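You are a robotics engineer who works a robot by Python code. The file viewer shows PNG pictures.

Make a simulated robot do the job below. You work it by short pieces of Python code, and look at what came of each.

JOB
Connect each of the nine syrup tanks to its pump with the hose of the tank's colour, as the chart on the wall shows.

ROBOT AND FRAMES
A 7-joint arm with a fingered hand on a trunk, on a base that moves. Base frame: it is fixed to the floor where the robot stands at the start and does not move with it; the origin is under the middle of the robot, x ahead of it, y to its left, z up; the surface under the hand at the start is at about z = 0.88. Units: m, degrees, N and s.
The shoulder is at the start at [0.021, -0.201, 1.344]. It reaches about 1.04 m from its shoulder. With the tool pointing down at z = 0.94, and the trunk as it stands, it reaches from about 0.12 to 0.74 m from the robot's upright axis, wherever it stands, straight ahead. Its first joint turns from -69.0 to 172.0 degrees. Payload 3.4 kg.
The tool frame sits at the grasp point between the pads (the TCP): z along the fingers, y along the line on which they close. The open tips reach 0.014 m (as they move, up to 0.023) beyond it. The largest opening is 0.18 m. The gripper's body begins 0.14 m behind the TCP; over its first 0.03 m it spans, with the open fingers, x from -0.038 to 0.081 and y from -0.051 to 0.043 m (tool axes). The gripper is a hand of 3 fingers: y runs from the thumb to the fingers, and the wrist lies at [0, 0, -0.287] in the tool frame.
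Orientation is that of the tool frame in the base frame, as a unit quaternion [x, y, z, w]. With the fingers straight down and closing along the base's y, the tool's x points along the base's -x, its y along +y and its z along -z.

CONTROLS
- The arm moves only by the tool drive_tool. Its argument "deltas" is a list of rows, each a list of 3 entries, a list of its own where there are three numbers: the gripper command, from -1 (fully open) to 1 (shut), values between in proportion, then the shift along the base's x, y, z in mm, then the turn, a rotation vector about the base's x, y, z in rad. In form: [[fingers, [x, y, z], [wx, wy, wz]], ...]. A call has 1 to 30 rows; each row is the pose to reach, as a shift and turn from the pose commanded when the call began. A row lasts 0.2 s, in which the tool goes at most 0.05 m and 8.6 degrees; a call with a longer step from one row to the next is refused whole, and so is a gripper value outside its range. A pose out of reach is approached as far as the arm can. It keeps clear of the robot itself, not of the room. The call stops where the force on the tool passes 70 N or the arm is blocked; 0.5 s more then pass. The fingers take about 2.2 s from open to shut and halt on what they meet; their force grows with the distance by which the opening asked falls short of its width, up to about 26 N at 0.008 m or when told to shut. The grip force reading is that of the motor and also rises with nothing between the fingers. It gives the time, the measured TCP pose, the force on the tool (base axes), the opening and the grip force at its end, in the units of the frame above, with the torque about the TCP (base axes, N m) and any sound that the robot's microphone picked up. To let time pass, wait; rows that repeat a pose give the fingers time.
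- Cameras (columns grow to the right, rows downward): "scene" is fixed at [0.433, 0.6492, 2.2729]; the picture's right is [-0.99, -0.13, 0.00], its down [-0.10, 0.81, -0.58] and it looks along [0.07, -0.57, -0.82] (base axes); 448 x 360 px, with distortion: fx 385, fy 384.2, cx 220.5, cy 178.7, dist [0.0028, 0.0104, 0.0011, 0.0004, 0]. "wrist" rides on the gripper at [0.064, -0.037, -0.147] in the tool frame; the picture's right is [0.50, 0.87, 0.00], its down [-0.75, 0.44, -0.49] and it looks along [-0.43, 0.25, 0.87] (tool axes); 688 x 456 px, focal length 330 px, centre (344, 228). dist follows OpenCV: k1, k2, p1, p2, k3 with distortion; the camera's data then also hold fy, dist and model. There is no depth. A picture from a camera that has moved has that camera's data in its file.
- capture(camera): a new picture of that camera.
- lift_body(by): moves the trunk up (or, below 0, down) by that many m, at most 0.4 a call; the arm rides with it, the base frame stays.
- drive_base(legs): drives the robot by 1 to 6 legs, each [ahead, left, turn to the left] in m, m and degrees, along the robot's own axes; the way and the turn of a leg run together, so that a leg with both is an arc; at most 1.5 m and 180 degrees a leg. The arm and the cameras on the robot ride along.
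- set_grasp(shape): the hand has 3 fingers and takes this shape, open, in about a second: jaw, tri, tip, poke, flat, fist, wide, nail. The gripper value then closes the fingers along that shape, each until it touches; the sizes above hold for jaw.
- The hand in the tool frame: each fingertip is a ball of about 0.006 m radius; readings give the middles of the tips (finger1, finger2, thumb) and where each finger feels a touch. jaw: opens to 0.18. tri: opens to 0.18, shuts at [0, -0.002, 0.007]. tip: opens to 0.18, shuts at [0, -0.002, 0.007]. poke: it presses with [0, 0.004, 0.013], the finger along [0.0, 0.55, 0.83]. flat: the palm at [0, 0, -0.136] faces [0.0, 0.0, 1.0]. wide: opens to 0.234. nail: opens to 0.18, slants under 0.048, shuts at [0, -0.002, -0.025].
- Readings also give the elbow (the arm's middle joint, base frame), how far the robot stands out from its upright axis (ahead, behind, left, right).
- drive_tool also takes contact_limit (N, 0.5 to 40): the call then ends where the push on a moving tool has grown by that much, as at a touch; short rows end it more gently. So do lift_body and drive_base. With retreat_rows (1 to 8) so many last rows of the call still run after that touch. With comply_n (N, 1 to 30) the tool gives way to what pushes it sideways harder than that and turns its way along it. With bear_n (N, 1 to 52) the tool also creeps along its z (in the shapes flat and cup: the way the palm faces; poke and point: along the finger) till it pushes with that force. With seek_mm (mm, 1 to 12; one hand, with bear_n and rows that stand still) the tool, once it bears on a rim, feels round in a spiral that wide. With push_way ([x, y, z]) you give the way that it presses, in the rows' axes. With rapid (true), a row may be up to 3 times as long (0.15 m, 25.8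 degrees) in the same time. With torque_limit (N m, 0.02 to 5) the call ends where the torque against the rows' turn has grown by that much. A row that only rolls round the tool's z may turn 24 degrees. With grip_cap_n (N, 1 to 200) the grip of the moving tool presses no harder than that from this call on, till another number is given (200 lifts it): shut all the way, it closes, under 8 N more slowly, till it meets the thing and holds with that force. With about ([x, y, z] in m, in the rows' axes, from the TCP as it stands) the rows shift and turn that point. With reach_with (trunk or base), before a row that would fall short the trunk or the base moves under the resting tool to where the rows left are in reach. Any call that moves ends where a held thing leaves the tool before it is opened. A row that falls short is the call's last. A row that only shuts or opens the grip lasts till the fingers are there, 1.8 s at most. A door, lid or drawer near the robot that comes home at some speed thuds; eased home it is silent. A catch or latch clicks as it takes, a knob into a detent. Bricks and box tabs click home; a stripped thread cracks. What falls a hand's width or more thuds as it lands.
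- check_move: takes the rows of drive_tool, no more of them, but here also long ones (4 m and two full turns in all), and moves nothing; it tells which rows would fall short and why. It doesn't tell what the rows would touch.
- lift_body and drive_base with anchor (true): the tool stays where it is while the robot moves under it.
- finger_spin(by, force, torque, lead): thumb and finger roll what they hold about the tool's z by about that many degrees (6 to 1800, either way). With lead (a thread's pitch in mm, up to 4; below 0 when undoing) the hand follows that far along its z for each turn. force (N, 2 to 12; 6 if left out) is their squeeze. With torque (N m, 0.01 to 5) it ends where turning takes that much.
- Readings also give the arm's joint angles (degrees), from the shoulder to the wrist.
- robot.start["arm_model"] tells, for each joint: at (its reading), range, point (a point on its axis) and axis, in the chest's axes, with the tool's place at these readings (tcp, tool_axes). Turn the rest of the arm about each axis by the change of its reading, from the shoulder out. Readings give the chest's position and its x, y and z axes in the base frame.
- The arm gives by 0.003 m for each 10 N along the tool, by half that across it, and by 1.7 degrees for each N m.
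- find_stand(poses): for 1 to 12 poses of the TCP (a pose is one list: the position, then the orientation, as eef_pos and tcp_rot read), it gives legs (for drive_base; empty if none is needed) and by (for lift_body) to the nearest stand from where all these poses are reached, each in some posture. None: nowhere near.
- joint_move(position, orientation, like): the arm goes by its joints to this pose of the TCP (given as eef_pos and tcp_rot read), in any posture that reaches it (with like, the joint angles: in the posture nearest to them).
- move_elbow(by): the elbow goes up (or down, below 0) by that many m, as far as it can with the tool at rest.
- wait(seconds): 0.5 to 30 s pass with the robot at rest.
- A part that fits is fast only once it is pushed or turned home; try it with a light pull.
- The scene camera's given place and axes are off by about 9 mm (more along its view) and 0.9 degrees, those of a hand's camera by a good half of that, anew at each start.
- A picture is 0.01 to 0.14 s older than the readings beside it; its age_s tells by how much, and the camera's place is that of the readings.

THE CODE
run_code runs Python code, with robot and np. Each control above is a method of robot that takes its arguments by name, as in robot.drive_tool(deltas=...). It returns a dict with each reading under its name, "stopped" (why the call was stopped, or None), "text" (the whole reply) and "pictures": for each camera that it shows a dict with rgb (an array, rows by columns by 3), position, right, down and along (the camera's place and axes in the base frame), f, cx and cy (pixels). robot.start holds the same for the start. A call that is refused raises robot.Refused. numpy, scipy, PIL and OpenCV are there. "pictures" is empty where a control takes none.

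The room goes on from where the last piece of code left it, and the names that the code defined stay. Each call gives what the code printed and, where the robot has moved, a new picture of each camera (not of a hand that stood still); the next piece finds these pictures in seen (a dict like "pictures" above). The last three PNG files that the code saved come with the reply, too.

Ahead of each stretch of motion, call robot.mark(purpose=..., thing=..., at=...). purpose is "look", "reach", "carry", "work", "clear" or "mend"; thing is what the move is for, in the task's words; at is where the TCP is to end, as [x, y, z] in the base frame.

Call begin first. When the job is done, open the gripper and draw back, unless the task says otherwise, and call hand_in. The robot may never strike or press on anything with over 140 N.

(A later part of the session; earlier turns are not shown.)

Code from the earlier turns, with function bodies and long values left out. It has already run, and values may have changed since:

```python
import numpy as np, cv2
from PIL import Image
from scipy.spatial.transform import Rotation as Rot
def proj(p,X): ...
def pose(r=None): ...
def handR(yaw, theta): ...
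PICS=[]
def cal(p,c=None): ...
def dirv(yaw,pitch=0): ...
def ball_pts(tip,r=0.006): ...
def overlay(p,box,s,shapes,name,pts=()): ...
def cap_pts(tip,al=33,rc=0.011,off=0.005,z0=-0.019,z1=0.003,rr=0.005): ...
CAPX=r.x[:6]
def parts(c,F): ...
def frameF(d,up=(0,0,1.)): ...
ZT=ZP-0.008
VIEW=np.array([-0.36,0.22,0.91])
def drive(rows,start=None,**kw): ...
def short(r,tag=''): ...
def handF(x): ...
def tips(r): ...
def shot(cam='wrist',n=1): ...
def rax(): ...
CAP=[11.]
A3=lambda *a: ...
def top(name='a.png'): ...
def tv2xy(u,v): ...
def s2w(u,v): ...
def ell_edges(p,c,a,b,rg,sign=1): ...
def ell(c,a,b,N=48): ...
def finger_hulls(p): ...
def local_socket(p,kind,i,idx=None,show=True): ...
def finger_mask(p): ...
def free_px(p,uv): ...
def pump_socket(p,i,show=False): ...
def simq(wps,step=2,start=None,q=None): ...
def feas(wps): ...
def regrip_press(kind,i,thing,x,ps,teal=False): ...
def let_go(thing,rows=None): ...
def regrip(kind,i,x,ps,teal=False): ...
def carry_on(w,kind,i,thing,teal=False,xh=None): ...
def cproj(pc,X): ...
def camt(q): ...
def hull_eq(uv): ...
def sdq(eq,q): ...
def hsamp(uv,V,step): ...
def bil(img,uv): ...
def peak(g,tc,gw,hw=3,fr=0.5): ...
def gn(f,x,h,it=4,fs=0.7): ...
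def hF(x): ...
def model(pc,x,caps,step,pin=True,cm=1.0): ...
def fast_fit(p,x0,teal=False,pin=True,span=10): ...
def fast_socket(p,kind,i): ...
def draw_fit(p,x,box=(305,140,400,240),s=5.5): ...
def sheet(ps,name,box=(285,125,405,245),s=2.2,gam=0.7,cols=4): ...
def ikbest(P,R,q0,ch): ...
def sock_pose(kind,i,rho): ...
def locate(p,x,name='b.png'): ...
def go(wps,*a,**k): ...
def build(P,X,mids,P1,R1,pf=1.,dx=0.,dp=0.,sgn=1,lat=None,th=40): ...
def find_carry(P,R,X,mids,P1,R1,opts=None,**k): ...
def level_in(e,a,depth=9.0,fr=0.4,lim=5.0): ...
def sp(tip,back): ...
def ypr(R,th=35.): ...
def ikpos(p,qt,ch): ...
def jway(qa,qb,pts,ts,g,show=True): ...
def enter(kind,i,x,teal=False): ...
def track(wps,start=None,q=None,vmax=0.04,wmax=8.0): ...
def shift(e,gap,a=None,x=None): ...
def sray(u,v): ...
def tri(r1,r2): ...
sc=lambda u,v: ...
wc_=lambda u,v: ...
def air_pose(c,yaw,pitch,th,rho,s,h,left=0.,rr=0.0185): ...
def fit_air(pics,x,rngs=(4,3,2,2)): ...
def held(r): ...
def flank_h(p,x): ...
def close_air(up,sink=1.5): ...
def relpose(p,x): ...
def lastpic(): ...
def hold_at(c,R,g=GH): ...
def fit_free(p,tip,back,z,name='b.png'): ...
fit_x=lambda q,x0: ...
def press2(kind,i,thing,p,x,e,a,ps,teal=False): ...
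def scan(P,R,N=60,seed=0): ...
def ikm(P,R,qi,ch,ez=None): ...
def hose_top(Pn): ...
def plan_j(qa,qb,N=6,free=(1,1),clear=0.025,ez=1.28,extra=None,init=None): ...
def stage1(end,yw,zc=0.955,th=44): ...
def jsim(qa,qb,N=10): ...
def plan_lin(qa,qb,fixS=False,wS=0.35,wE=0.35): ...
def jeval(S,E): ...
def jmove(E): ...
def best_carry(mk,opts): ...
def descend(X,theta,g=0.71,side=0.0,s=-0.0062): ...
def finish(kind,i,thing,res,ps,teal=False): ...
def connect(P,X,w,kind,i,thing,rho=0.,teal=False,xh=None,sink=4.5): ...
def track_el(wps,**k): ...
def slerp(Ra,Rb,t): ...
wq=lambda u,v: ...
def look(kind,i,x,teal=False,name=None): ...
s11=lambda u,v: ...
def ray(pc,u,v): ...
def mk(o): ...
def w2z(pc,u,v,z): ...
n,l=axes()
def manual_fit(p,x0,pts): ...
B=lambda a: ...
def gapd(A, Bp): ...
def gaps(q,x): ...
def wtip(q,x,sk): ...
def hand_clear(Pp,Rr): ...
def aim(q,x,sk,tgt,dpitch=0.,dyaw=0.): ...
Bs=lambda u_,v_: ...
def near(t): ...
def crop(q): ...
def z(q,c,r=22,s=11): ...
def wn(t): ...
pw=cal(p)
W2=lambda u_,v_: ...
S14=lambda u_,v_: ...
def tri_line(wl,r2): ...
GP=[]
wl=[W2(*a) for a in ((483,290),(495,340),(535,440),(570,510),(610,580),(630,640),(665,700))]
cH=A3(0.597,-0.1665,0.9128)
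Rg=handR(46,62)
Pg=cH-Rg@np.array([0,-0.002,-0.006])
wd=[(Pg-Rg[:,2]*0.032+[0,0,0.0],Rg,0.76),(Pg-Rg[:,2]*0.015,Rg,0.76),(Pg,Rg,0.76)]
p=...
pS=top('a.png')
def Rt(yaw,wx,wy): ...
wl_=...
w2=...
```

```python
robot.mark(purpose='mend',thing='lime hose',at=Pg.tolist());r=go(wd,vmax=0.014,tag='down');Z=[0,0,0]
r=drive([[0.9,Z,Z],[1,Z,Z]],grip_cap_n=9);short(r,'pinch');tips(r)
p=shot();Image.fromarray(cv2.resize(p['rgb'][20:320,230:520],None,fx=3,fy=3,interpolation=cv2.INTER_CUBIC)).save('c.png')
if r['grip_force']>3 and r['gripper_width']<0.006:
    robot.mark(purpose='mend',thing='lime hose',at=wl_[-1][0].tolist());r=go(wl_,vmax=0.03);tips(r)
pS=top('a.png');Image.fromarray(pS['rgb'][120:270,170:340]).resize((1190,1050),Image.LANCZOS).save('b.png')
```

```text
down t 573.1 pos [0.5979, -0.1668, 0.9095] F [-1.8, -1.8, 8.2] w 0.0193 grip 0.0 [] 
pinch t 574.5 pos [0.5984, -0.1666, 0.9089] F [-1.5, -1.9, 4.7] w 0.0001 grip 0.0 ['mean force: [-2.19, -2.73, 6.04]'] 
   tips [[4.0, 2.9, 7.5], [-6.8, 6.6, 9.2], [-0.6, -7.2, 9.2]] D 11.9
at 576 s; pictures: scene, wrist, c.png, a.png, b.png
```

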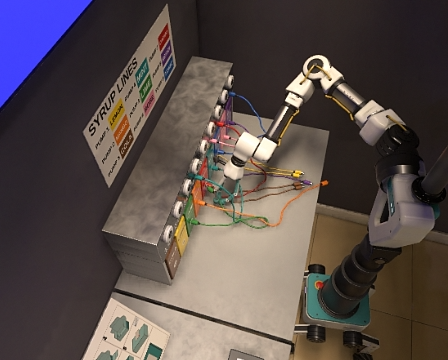

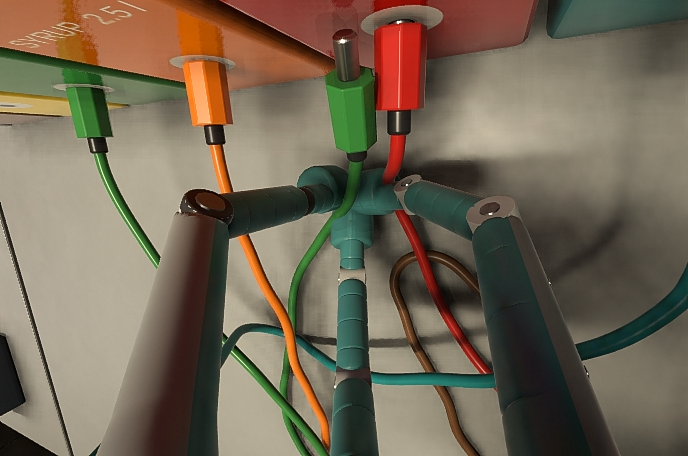

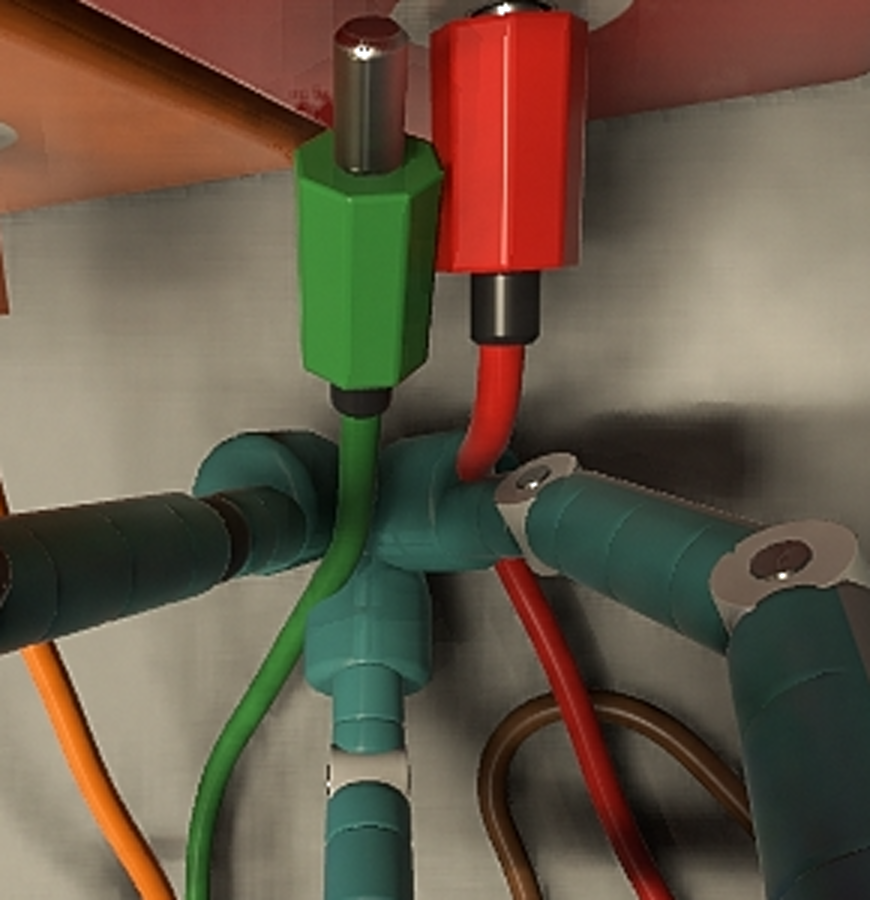

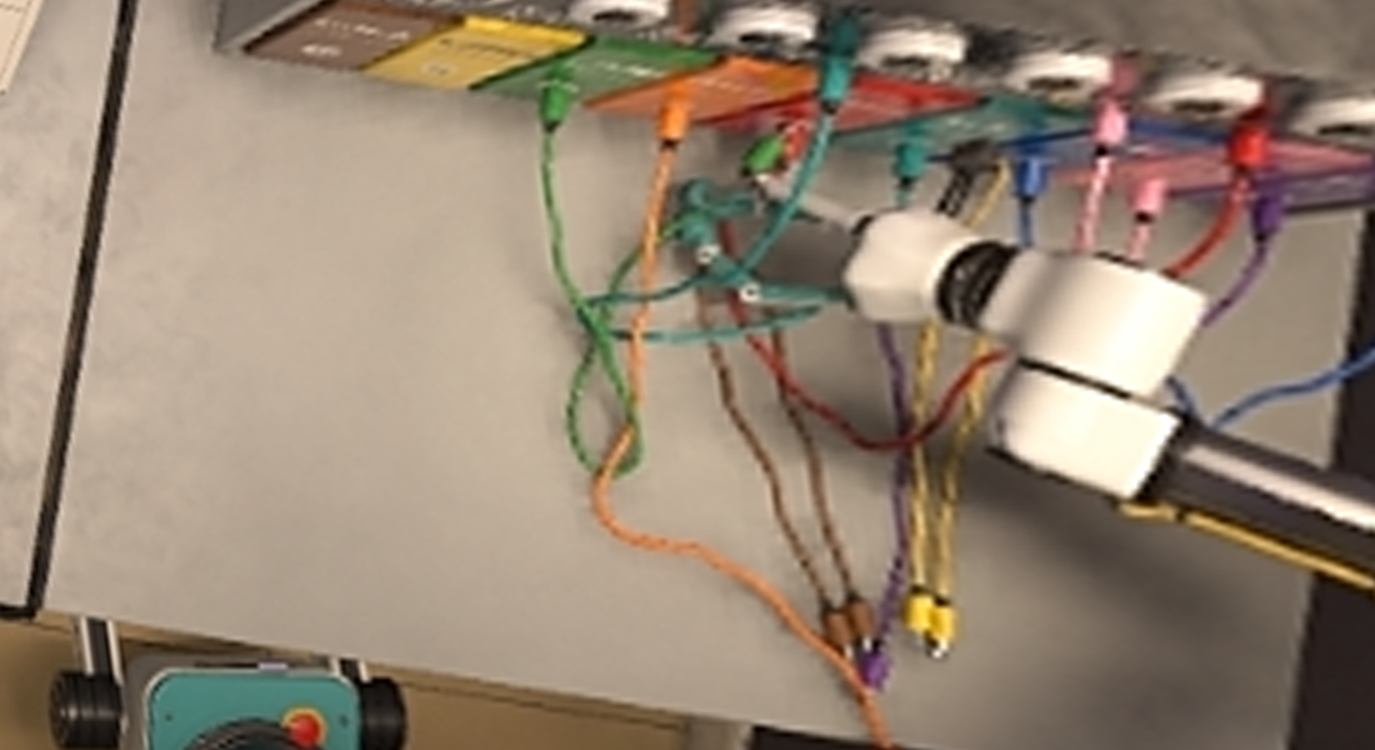

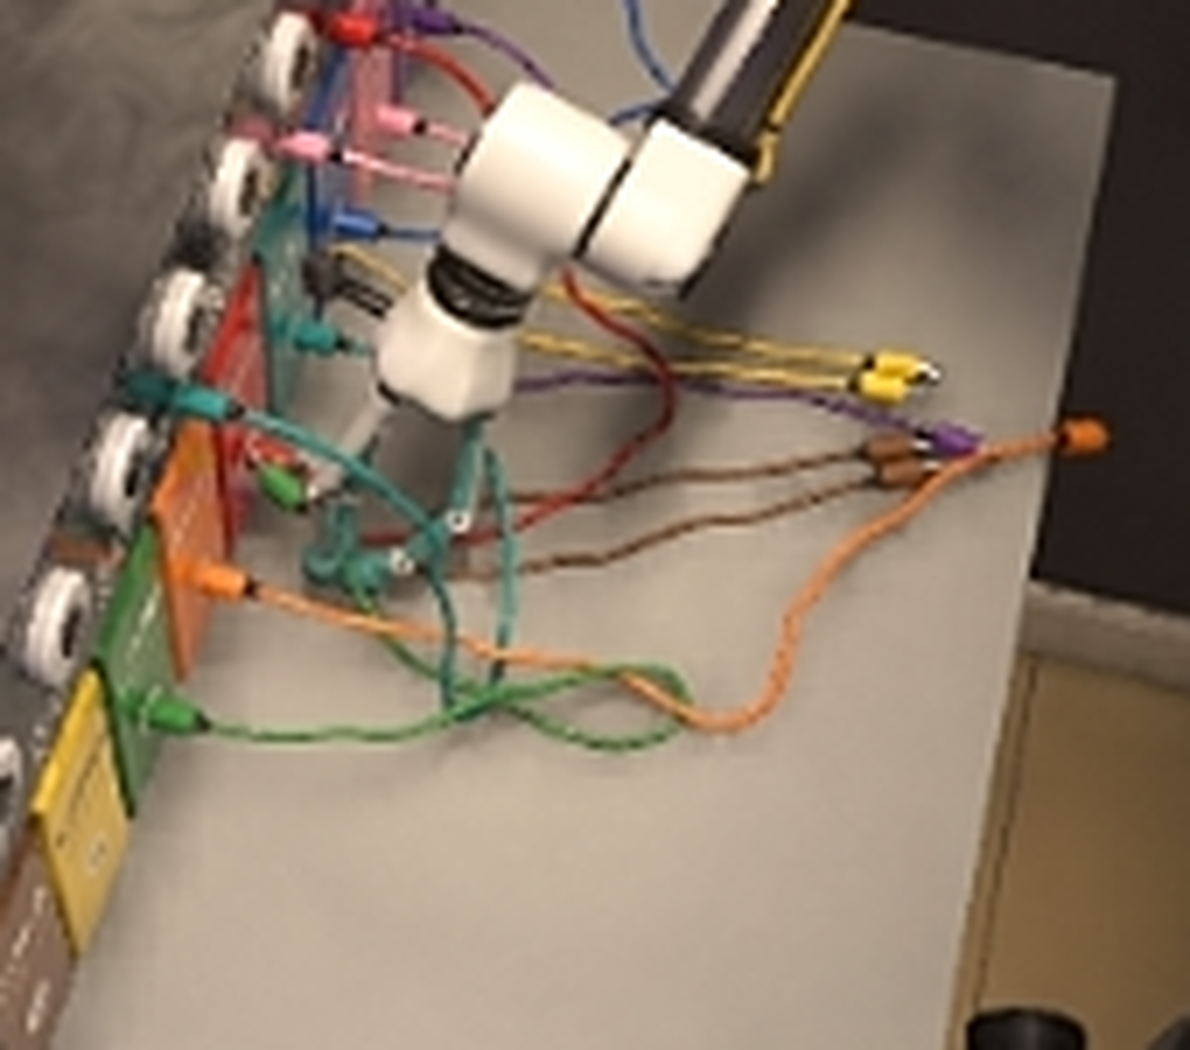

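```python
robot.mark(purpose='mend',thing='lime hose',at=wl_[-1][0].tolist())
r=go([(A3(0.592,-0.161,0.925),handR(46,64),1),(A3(0.575,-0.16,0.955),handR(44,66),1)],vmax=0.015);tips(r)
p=shot();Image.fromarray(p['rgb']).resize((1376,912),Image.LANCZOS).save('c.png')
```

```text
go t 578.5 pos [0.5754, -0.1596, 0.9541] F [-0.1, 0.9, -0.9] w 0.0001 grip 8.6 [] 
   tips [[1.0, 4.1, 6.8], [-5.0, 5.1, 8.3], [-0.3, -4.0, 8.3]] D 8.6
at 579 s; pictures: scene, wrist, c.png
```

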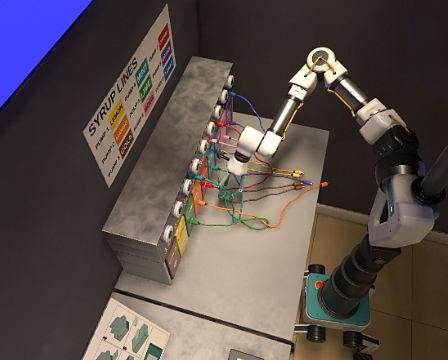

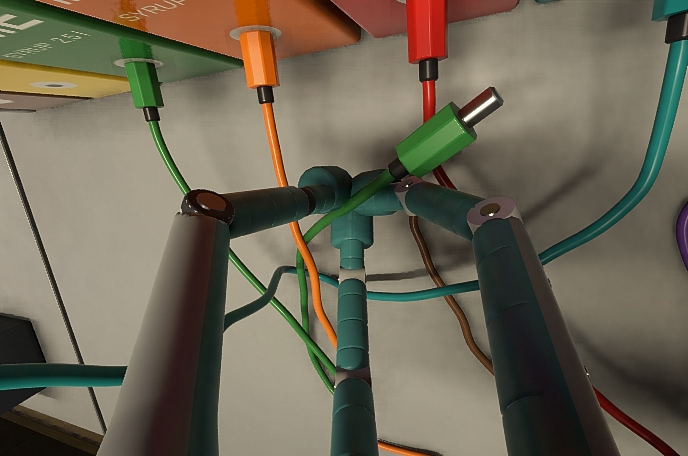

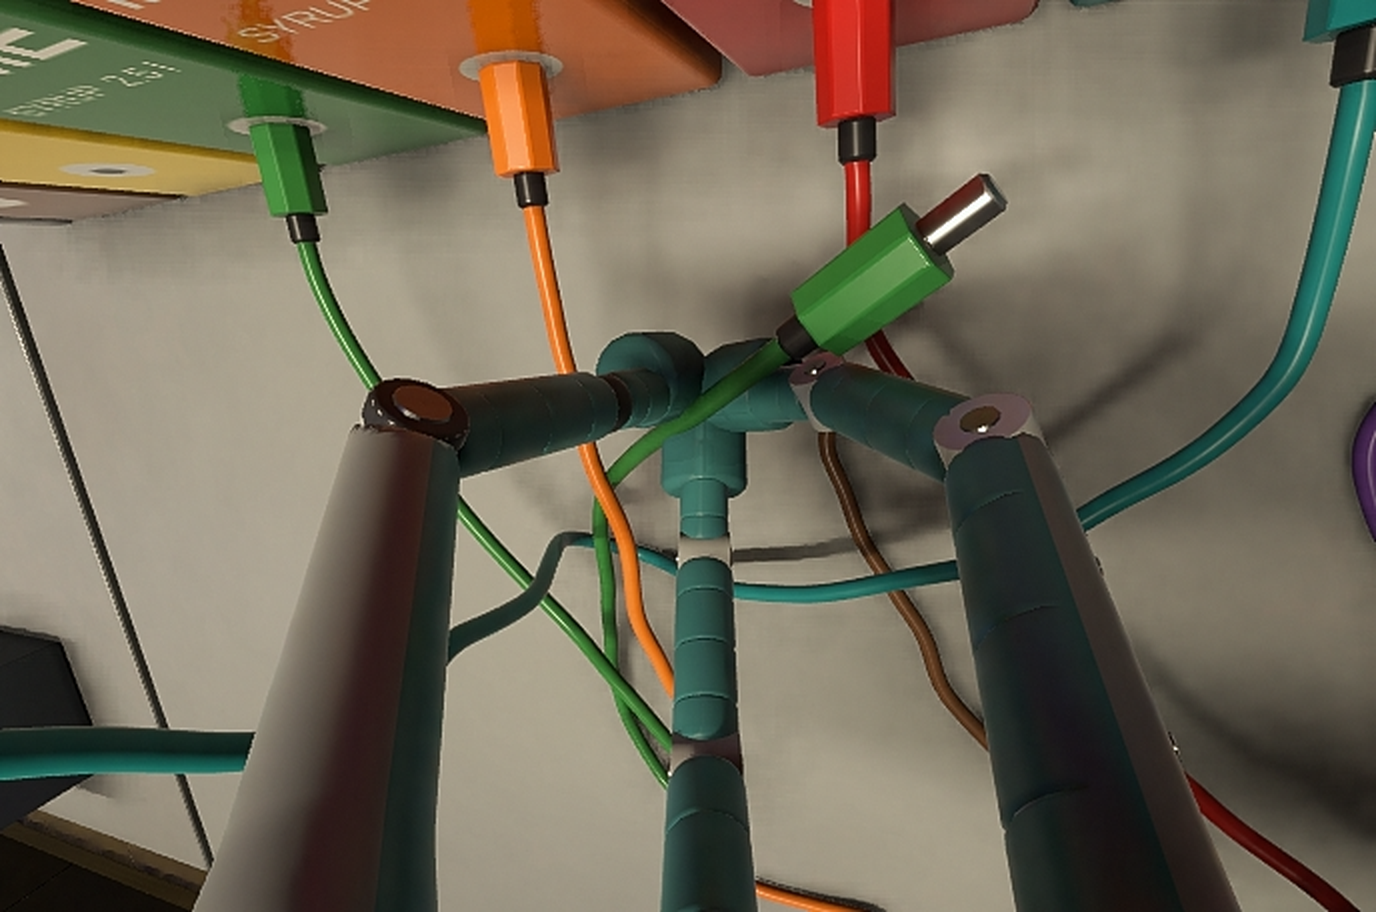

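```python
r=go(wl_[1:],vmax=0.03);tips(r)
pS=top('a.png');Image.fromarray(pS['rgb'][120:270,170:340]).resize((1190,1050),Image.LANCZOS).save('b.png')
```

```text
go t 581.9 pos [0.3147, -0.323, 0.9795] F [-0.2, 0.4, -0.1] w 0.0001 grip 9.3 [] 
   tips [[1.0, 4.1, 6.8], [-5.0, 4.1, 8.3], [-0.3, -4.0, 8.3]] D 8.1
at 582 s; pictures: scene, wrist, a.png, b.png
```

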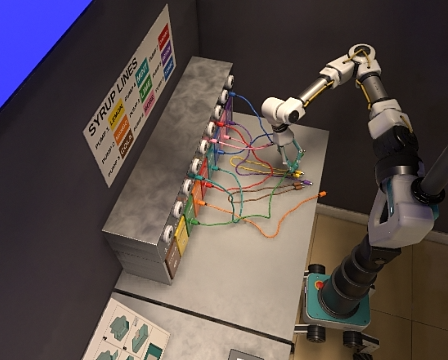

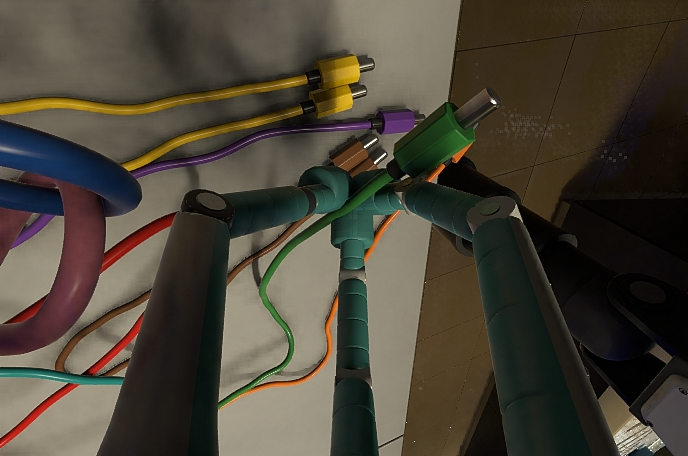

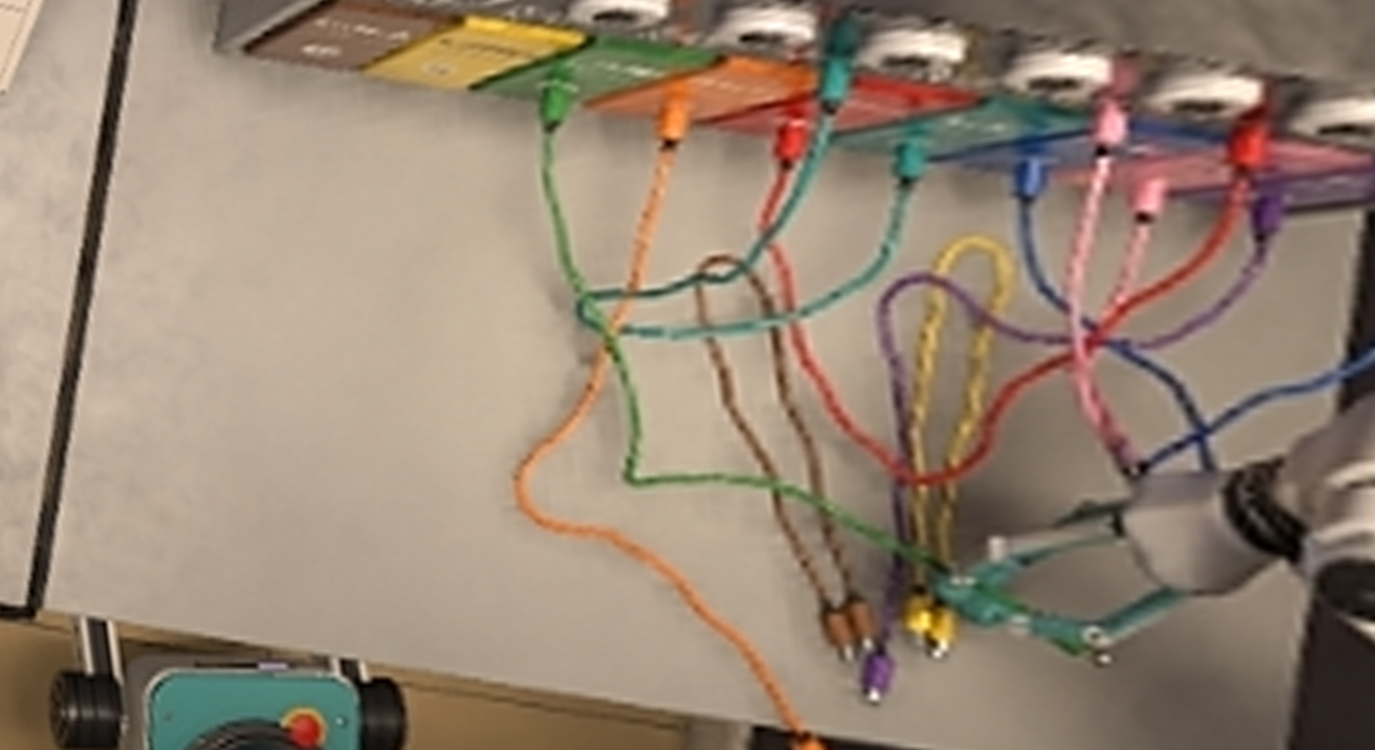

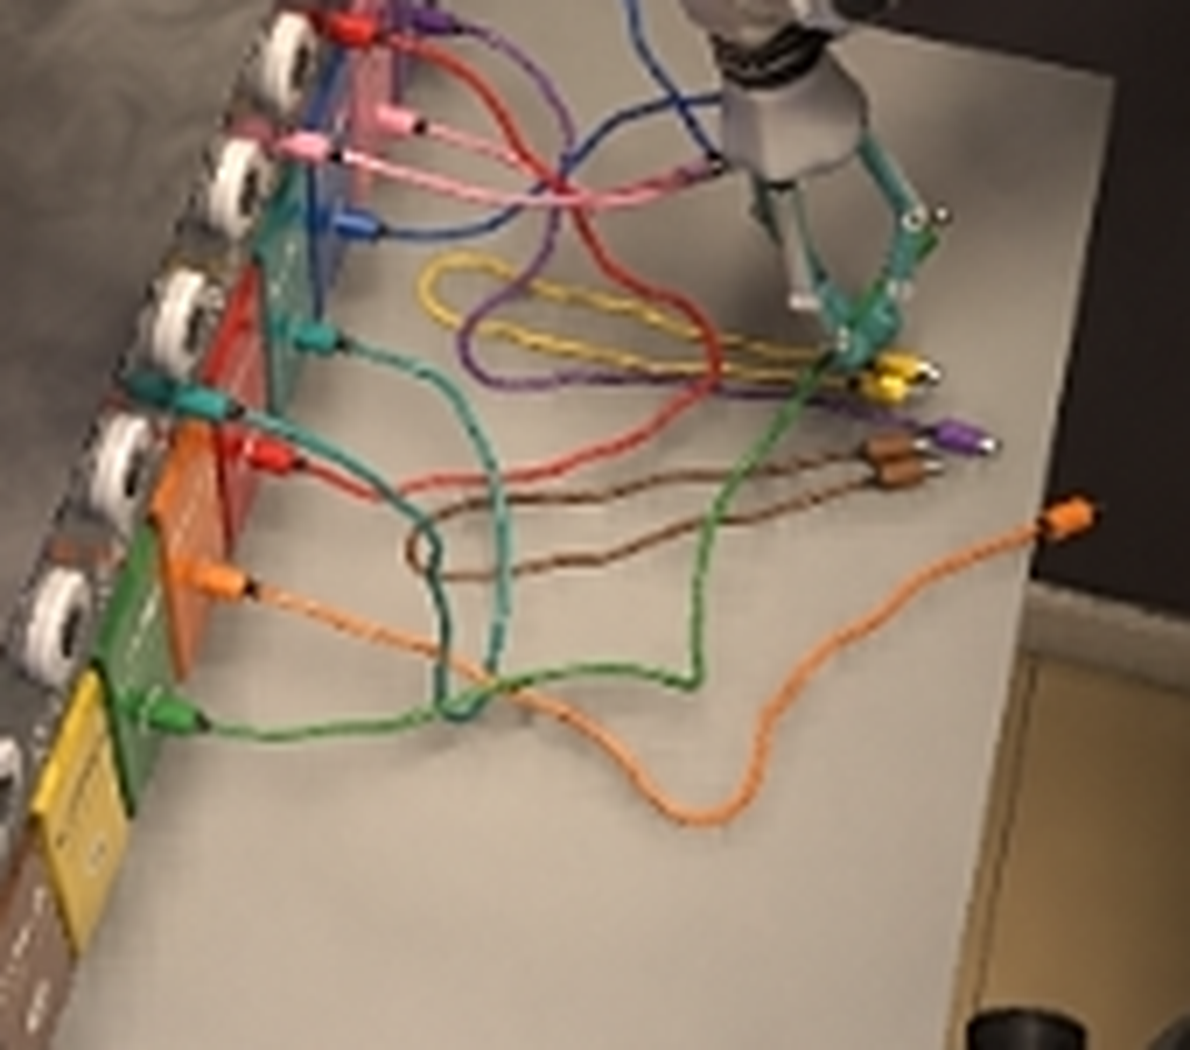

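```python
w2=[(A3(0.285,-0.26,0.985),Rt(-48,0.12,-0.025),1),(A3(0.255,-0.15,0.985),Rt(-58,0.14,0.02),1),(A3(0.24,-0.01,0.975),Rt(-72,0.10,0.06),1),(A3(0.25,0.12,0.945),Rt(-82,0.02,0.06),1),(A3(0.268,0.165,0.915),Rt(-85,-0.02,0.04),1),(A3(0.272,0.168,0.903),Rt(-85,-0.02,0.04),1)]
Q=track_el(w2)
if feas(w2)[0]:
    robot.mark(purpose='mend',thing='lime hose',at=w2[-1][0].tolist());r=go(w2,vmax=0.035);tips(r);print(r['joint angles'])
    pS=top('a.png');p=shot();Image.fromarray(p['rgb']).resize((1376,912),Image.LANCZOS).save('c.png')
```

```text
err 0.000 dq [ 2.  9.  3.  3.  7.  3. 11.] margin 5 q2 -18..79 elbow z min 1.33 end [ 0.36 -0.06  1.42] wrist-rack 0.225 [ 112.  -18. -119.  120.   95.  -58.   36.] every row is in reach
go t 586.4 pos [0.2708, 0.1695, 0.9037] F [-0.1, -0.2, -1.0] w 0.0001 grip 8.9 [] 
   tips [[1.0, 4.1, 6.8], [-4.3, 4.1, 7.5], [-0.3, -4.0, 8.3]] D 8.1
[106.0, -15.0, -115.6, 120.6, 91.2, -66.0, 36.5]
at 587 s; pictures: scene, wrist, a.png, c.png
```

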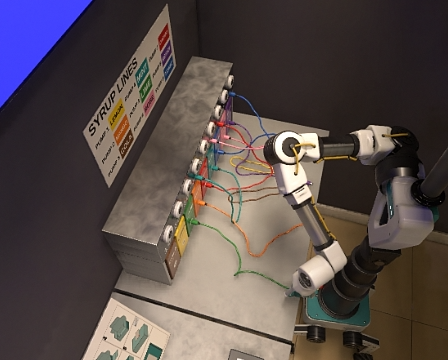

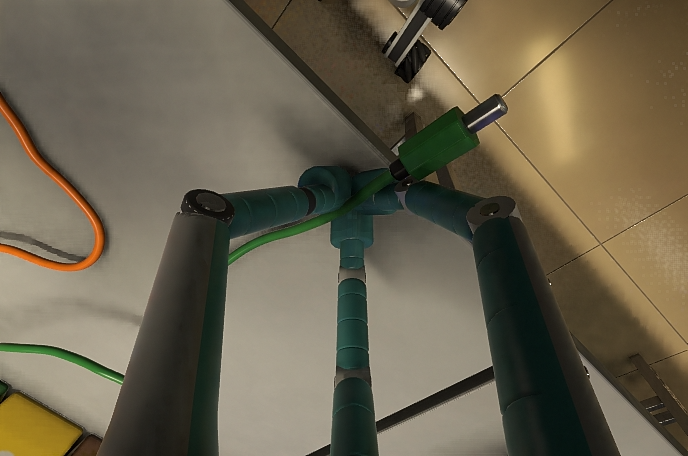

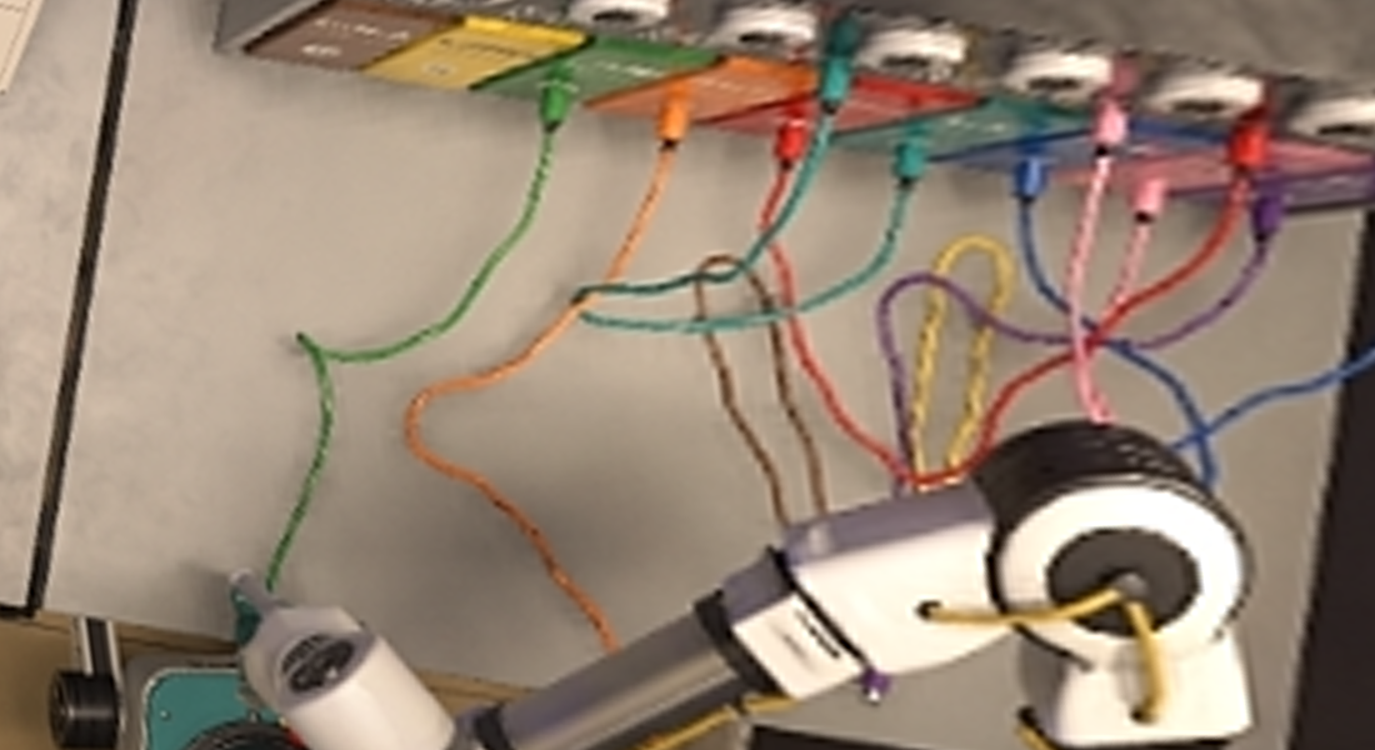

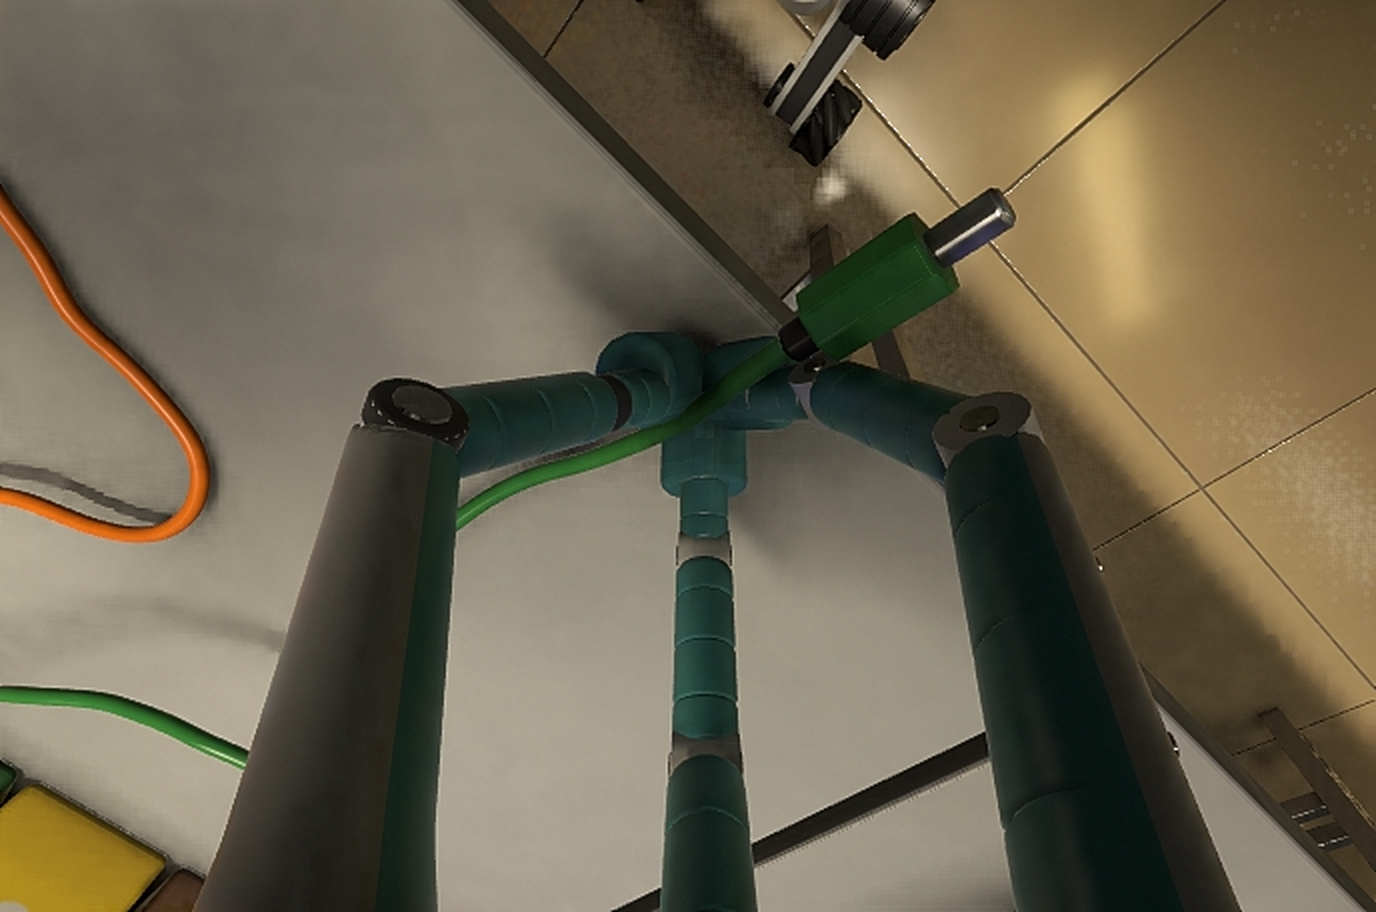

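```python
pw=cal(p);W2=lambda u_,v_:ray(pw,u_/2-.25,v_/2-.25)
def wz(uv,z): o,d=W2(*uv);return o+d*(z-o[2])/d[2]
E=[wz(uv,ZT) for uv in ((440,0),(600,160),(760,325),(1150,700),(1340,900))];E2=[wz(uv,ZT-0.003) for uv in ((470,0),(625,160),(790,322),(1160,685),(1376,905))]
print([round(float(e@n),4) for e in E],[round(float(e@n),4) for e in E2],[e[:2].round(3) for e in E])
for nm,uv,wd_ in (('body',(878,288),88/2),):
    o,d=W2(*uv);dep=0.0158*330/wd_;c=o+d*dep/(d@pw['along']);print(c,c@n,(p['R'].T@(c-p['pos'])*1000).round(1))
for dep in (0.14,0.15,0.16):
    o,d=W2(700,410);c2=o+d*dep/(d@pw['along']);print(c2.round(4),c2@n,np.linalg.norm(c2-c),(p['R'].T@(c2-p['pos'])*1000).round(1))
```

```text
[0.2247, 0.2248, 0.226, 0.2232, 0.2259] [0.2204, 0.221, 0.2203, 0.218, 0.2183] [array([0.235, 0.064]), array([0.242, 0.114]), array([0.251, 0.172]), array([0.272, 0.352]), array([0.292, 0.48 ])]
[0.2178 0.1775 0.9332] 0.1924044274110645 [ 51.4   7.8 -35.4]
[0.2596 0.167  0.9289] 0.2352103732255436 0.043297983654856494 [ 11.   -5.3 -26.9]
[0.2637 0.1683 0.9198] 0.23907557328495732 0.04863669534642006 [  7.3  -3.  -17.8]
[0.2677 0.1696 0.9108] 0.24294077334437106 0.055293704262928955 [ 3.7 -0.7 -8.8]
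at 587 s; pictures: none, as the robot has not moved
```

```python
p0,Rc=pose();robot.mark(purpose='clear',thing='lime hose',at=(p0+[0,0,0.004]).tolist())
rows=[[0.85,[0,0,0],[0,0,0]],[0.7,[0,0,0],[0,0,0]],[0.6,[0,0,0],[0,0,-0.03]],[0.45,[0,0,1],[0,0,-0.1]],[0.3,[0,0,2],[0,0,-0.18]],[0.15,[0,0,3],[0,0,-0.25]],[0.0,[0,0,4],[0,0,-0.28]],[0.0,[0,0,4],[0,0,-0.28]]]
r=drive(rows,grip_cap_n=CAP[0]);short(r,'open');tips(r)
pS=top('a.png');p=shot();Image.fromarray(p['rgb']).resize((1376,912),Image.LANCZOS).save('c.png')
```

```text
open t 589.4 pos [0.273, 0.168, 0.9072] F [0.9, 0.5, -0.6] w 0.0888 grip 0.1 [] 
   tips [[44.2, 25.3, 7.0], [-44.2, 25.0, 7.1], [0.6, -51.3, 7.1]] D 76.4
at 589 s; pictures: scene, wrist, a.png, c.png
```

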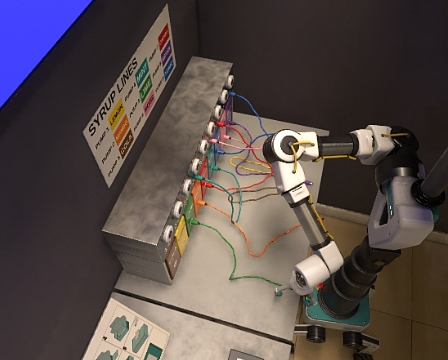

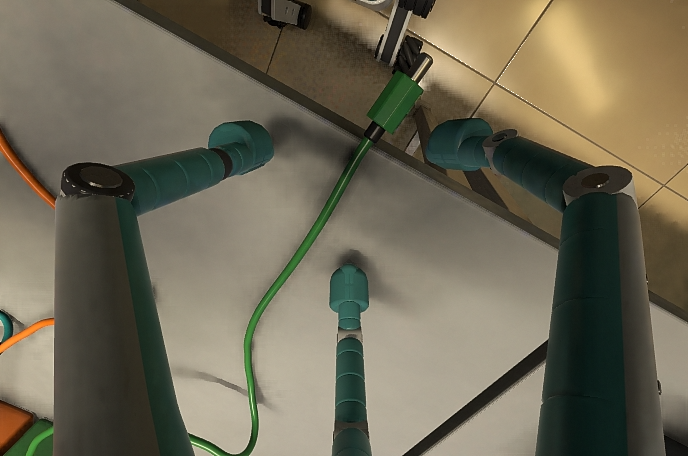

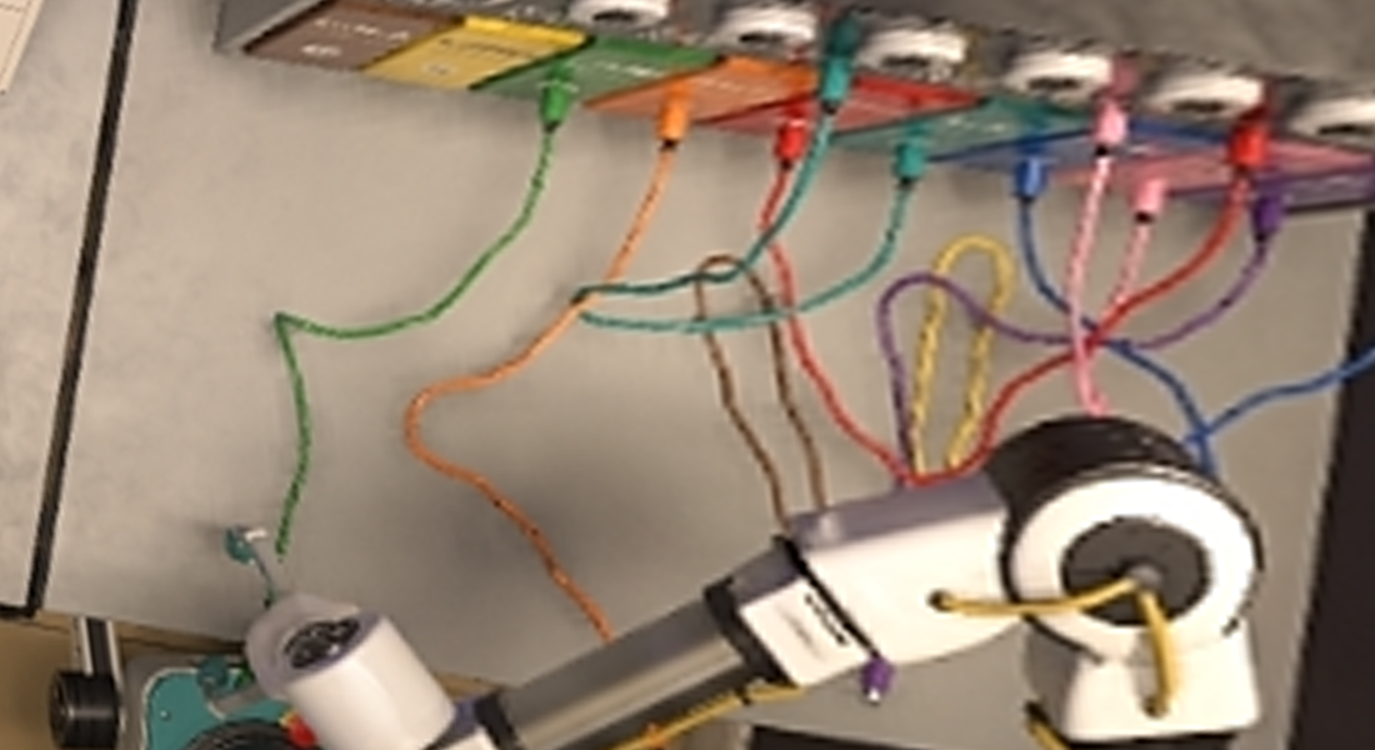

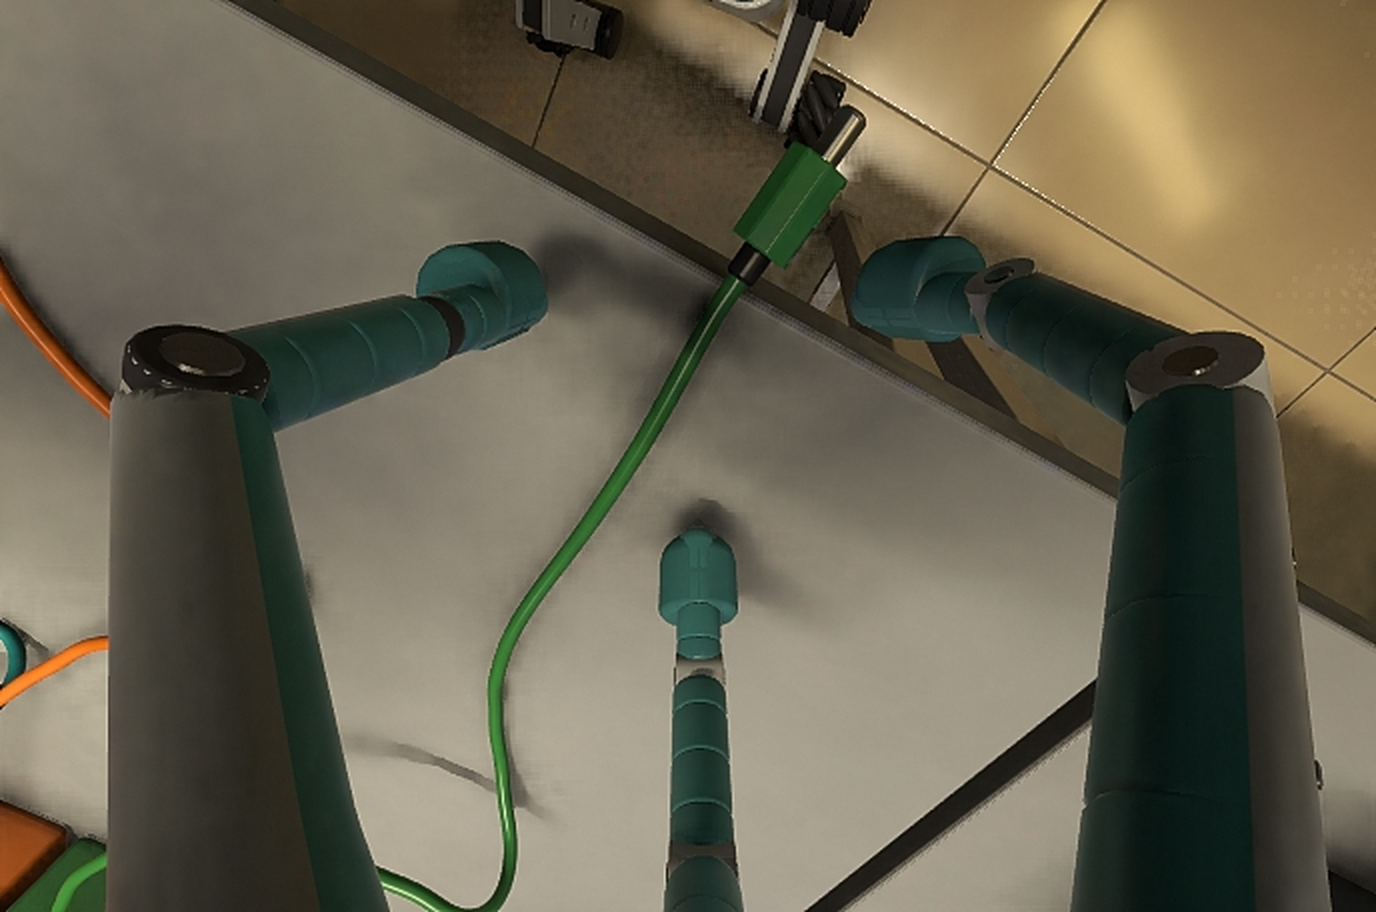

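```python
pw=cal(p)
t_=wz((852,112),0.883);b_=wz((760,252),0.883);print(t_,b_,np.linalg.norm(t_-b_))
d=(t_-b_)/np.linalg.norm(t_-b_);xa=np.r_[t_-d*0.027,np.degrees(np.arctan2(d[1],d[0]))%360,0,0]
xa,rms,cnt=fit_air([p],xa);print(xa,rms,cnt,xa[:3]@n)
u_=proj(pw,xa[:3])[0].round().astype(int);overlay(p,(u_[0]-85,max(u_[1]-75,0),u_[0]+85,u_[1]+75),4,list(parts(xa[:3],frameF(dirv(xa[3],xa[4]))).values()),'b.png')
EDGE=0.2215
def tipsat(rr): return np.array([[0.866*rr,0.5*rr,0.007],[-0.866*rr,0.5*rr,0.007],[0,-rr,0.007]])
def finger_pts(rr):
    out=[]
    for t in tipsat(rr)[:2]:
        e=np.r_[t[:2],0]/rr;k1=t+e*0.027+[0,0,-0.036];k2=t+e*0.046+[0,0,-0.075]
        out+=[cap_pts(t,*CAPX),ball_pts(t)]+[ball_pts(t+(k1-t)*f,0.0075)[:80] for f in (0.5,0.75,1)]+[ball_pts(k1+(k2-k1)*f,0.008)[:80] for f in (0.3,0.6,1)]
    return np.vstack(out)
def edge_clear(Pp,Rr,rr):
    Q=Pp+finger_pts(rr)@Rr.T;a_=EDGE-Q@n;b_=Q[:,2]-ZT
    return np.where((a_<0)&(b_<0),np.maximum(a_,b_),np.hypot(np.maximum(a_,0),np.maximum(b_,0))).min()*1000
for th in (35,40,45,50,55):
    print(th,[(s_,h_,round(edge_clear(*air_pose(xa[:3],xa[3],xa[4],th,0,s_,h_,rr=0.0162),0.019),1)) for s_ in (-7,-4) for h_ in (-3,-6,-8)])
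```

```text
[0.1989 0.1757 0.883 ] [0.236  0.1678 0.883 ] 0.037871198368170045
[  0.2233   0.1705   0.8759 166.1279  -1.154    7.5001] 0.4105982677816149 [167] 0.19875501234267762
35 [(-7, -3, np.float64(-8.8)), (-7, -6, np.float64(-10.2)), (-7, -8, np.float64(-11.6)), (-4, -3, np.float64(-7.1)), (-4, -6, np.float64(-9.6)), (-4, -8, np.float64(-11.6))]
40 [(-7, -3, np.float64(-8.3)), (-7, -6, np.float64(-9.5)), (-7, -8, np.float64(-10.3)), (-4, -3, np.float64(-6.6)), (-4, -6, np.float64(-7.9)), (-4, -8, np.float64(-9.2))]
45 [(-7, -3, np.float64(-8.7)), (-7, -6, np.float64(-8.7)), (-7, -8, np.float64(-9.5)), (-4, -3, np.float64(-5.7)), (-4, -6, np.float64(-6.6)), (-4, -8, np.float64(-7.8))]
50 [(-7, -3, np.float64(-8.8)), (-7, -6, np.float64(-9.1)), (-7, -8, np.float64(-9.1)), (-4, -3, np.float64(-6.0)), (-4, -6, np.float64(-6.1)), (-4, -8, np.float64(-6.5))]
55 [(-7, -3, np.float64(-8.7)), (-7, -6, np.float64(-9.2)), (-7, -8, np.float64(-9.3)), (-4, -3, np.float64(-6.2)), (-4, -6, np.float64(-6.2)), (-4, -8, np.float64(-6.3))]
at 589 s; pictures: b.png
```

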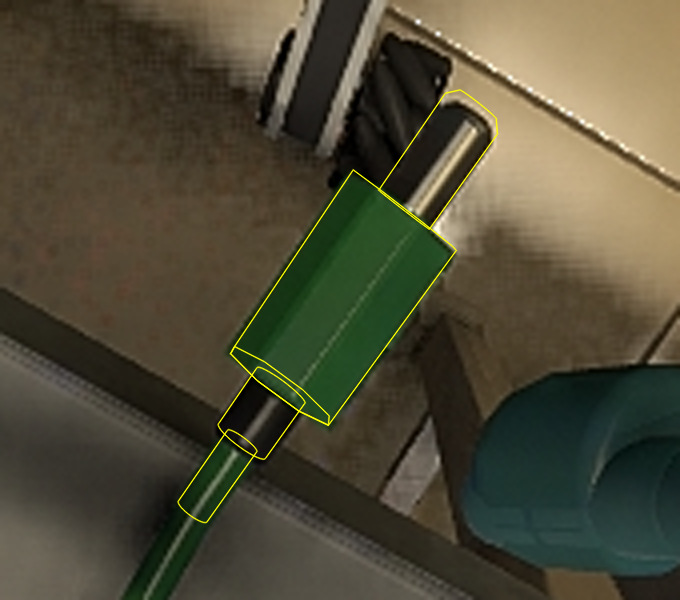

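```python
for th in (30,35,40,45,50):
    Pp,Rr=air_pose(A3(0,0,0),0,0,th,0,0,0,rr=0.0162);Q=(Pp+finger_pts(0.019)@Rr.T)*1000
    print(th,[(s_,round(Q[(Q[:,0]<s_)][:,2].min(),1)) for s_ in (10,-5,-10,-15,-20,-25,-30,-35,-40,-50)])
for q in PICS:
    if 'x' in q and q.get('cam')=='wrist' and len(q['x'])==6 and q['r']['gripper_width']>0.0195:
        F0=handF(np.r_[q['x'][:5],0]);print(q['r']['time'],(q['x'][:3]*1000).round(1),q['x'][3:5].round(0),'tips in plug frame',(((q['tips']-q['x'][:3])@F0)*1000).round(1).tolist(),q['r']['gripper_width'],q['r']['grip_force'])
```

```text
30 [(10, np.float64(-15.2)), (-5, np.float64(-15.1)), (-10, np.float64(-12.1)), (-15, np.float64(-12.1)), (-20, np.float64(-9.5)), (-25, np.float64(-3.8)), (-30, np.float64(-3.8)), (-35, np.float64(-2.3)), (-40, np.float64(-2.2)), (-50, np.float64(0.6))]
35 [(10, np.float64(-15.0)), (-5, np.float64(-14.7)), (-10, np.float64(-10.6)), (-15, np.float64(-10.6)), (-20, np.float64(-9.0)), (-25, np.float64(-1.4)), (-30, np.float64(-1.1)), (-35, np.float64(1.0)), (-40, np.float64(1.3)), (-50, np.float64(5.0))]
40 [(10, np.float64(-14.8)), (-5, np.float64(-14.1)), (-10, np.float64(-9.0)), (-15, np.float64(-9.0)), (-20, np.float64(-8.2)), (-25, np.float64(1.1)), (-30, np.float64(1.6)), (-35, np.float64(4.3)), (-40, np.float64(4.8)), (-50, np.float64(9.7))]
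45 [(10, np.float64(-14.4)), (-5, np.float64(-14.2)), (-10, np.float64(-12.5)), (-15, np.float64(-7.3)), (-20, np.float64(-7.1)), (-25, np.float64(3.5)), (-30, np.float64(4.3)), (-35, np.float64(7.5)), (-40, np.float64(9.9)), (-50, np.float64(14.6))]
50 [(10, np.float64(-13.9)), (-5, np.float64(-13.9)), (-10, np.float64(-12.3)), (-15, np.float64(-5.6)), (-20, np.float64(-5.6)), (-25, np.float64(5.9)), (-30, np.float64(6.9)), (-35, np.float64(10.6)), (-40, np.float64(14.0)), (-50, np.float64(20.9))]
323.5 [ 0.4  2.7 12.2] [31. -3.] tips in plug frame [[-7.5, -12.8, 1.9], [-6.8, 13.2, 2.6], [-1.6, 0.5, 13.0]] 0.0203 10.6
441.0 [ 1.3 -1.8  3.2] [31.  6.] tips in plug frame [[-2.5, -7.2, -8.6], [-0.6, 9.0, -7.5], [9.2, 0.9, 10.0]] 0.0204 25.6
443.1 [2.  1.9 2. ] [32.  5.] tips in plug frame [[-0.6, -6.9, -6.7], [-0.3, 8.2, -7.6], [8.5, 1.3, 11.3]] 0.0216 26.2
at 589 s; pictures: none, as the robot has not moved
```

```python
pA=p;Pg,Rg=air_pose(xa[:3],xa[3],-10,42,0,8,0,rr=0.0162);H=Pg-Rg@VIEW*0.04+[0,0,0.003];p0,Rc=pose();print(H,ypr(Rc))
w=[(p0+[0,0,0.025],Rc,0.1),(A3(0.258,0.172,0.945),handR(-135,72),0.55),(A3(0.243,0.178,0.935),handR(-172,60),0.68),(H,Rg,0.68)]
Q=track_el(w)
if feas(w)[0]:
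    robot.mark(purpose='reach',thing='lime hose, free plug',at=Pg.tolist());r=go(w);print(r['joint angles'])
    p=shot(n=2);xb,rms,cnt=fit_air([pA,p],xa,rngs=(7,5,3,2,2));print(xb,rms,cnt,xb[:3]@n)
    u_=proj(cal(p),xb[:3])[0].round().astype(int);overlay(p,(u_[0]-85,max(u_[1]-75,0),u_[0]+85,u_[1]+75),4,list(parts(xb[:3],frameF(dirv(xb[3],xb[4]))).values()),'b.png')
```

```text
[0.2321 0.1832 0.9221] [-97.3565  -4.3014 -46.6664]
err 0.000 dq [2. 2. 2. 3. 5. 4. 4.] margin 9 q2 -14..1 elbow z min 1.33 end [ 0.41 -0.18  1.33] wrist-rack 0.301 [  97.    1. -113.  108.  131.  -53.   97.] every row is in reach
go t 592.7 pos [0.2324, 0.1838, 0.9215] F [0.1, 0.0, 0.2] w 0.029 grip 0.0 [] 
[99.2, 0.6, -112.6, 108.4, 132.8, -53.3, 98.2]
[  0.2235   0.1704   0.8767 165.5092  -6.2804   6.4039] 0.48692390620127957 [168, 105] 0.1990012597430846
at 593 s; pictures: scene, wrist, b.png
```

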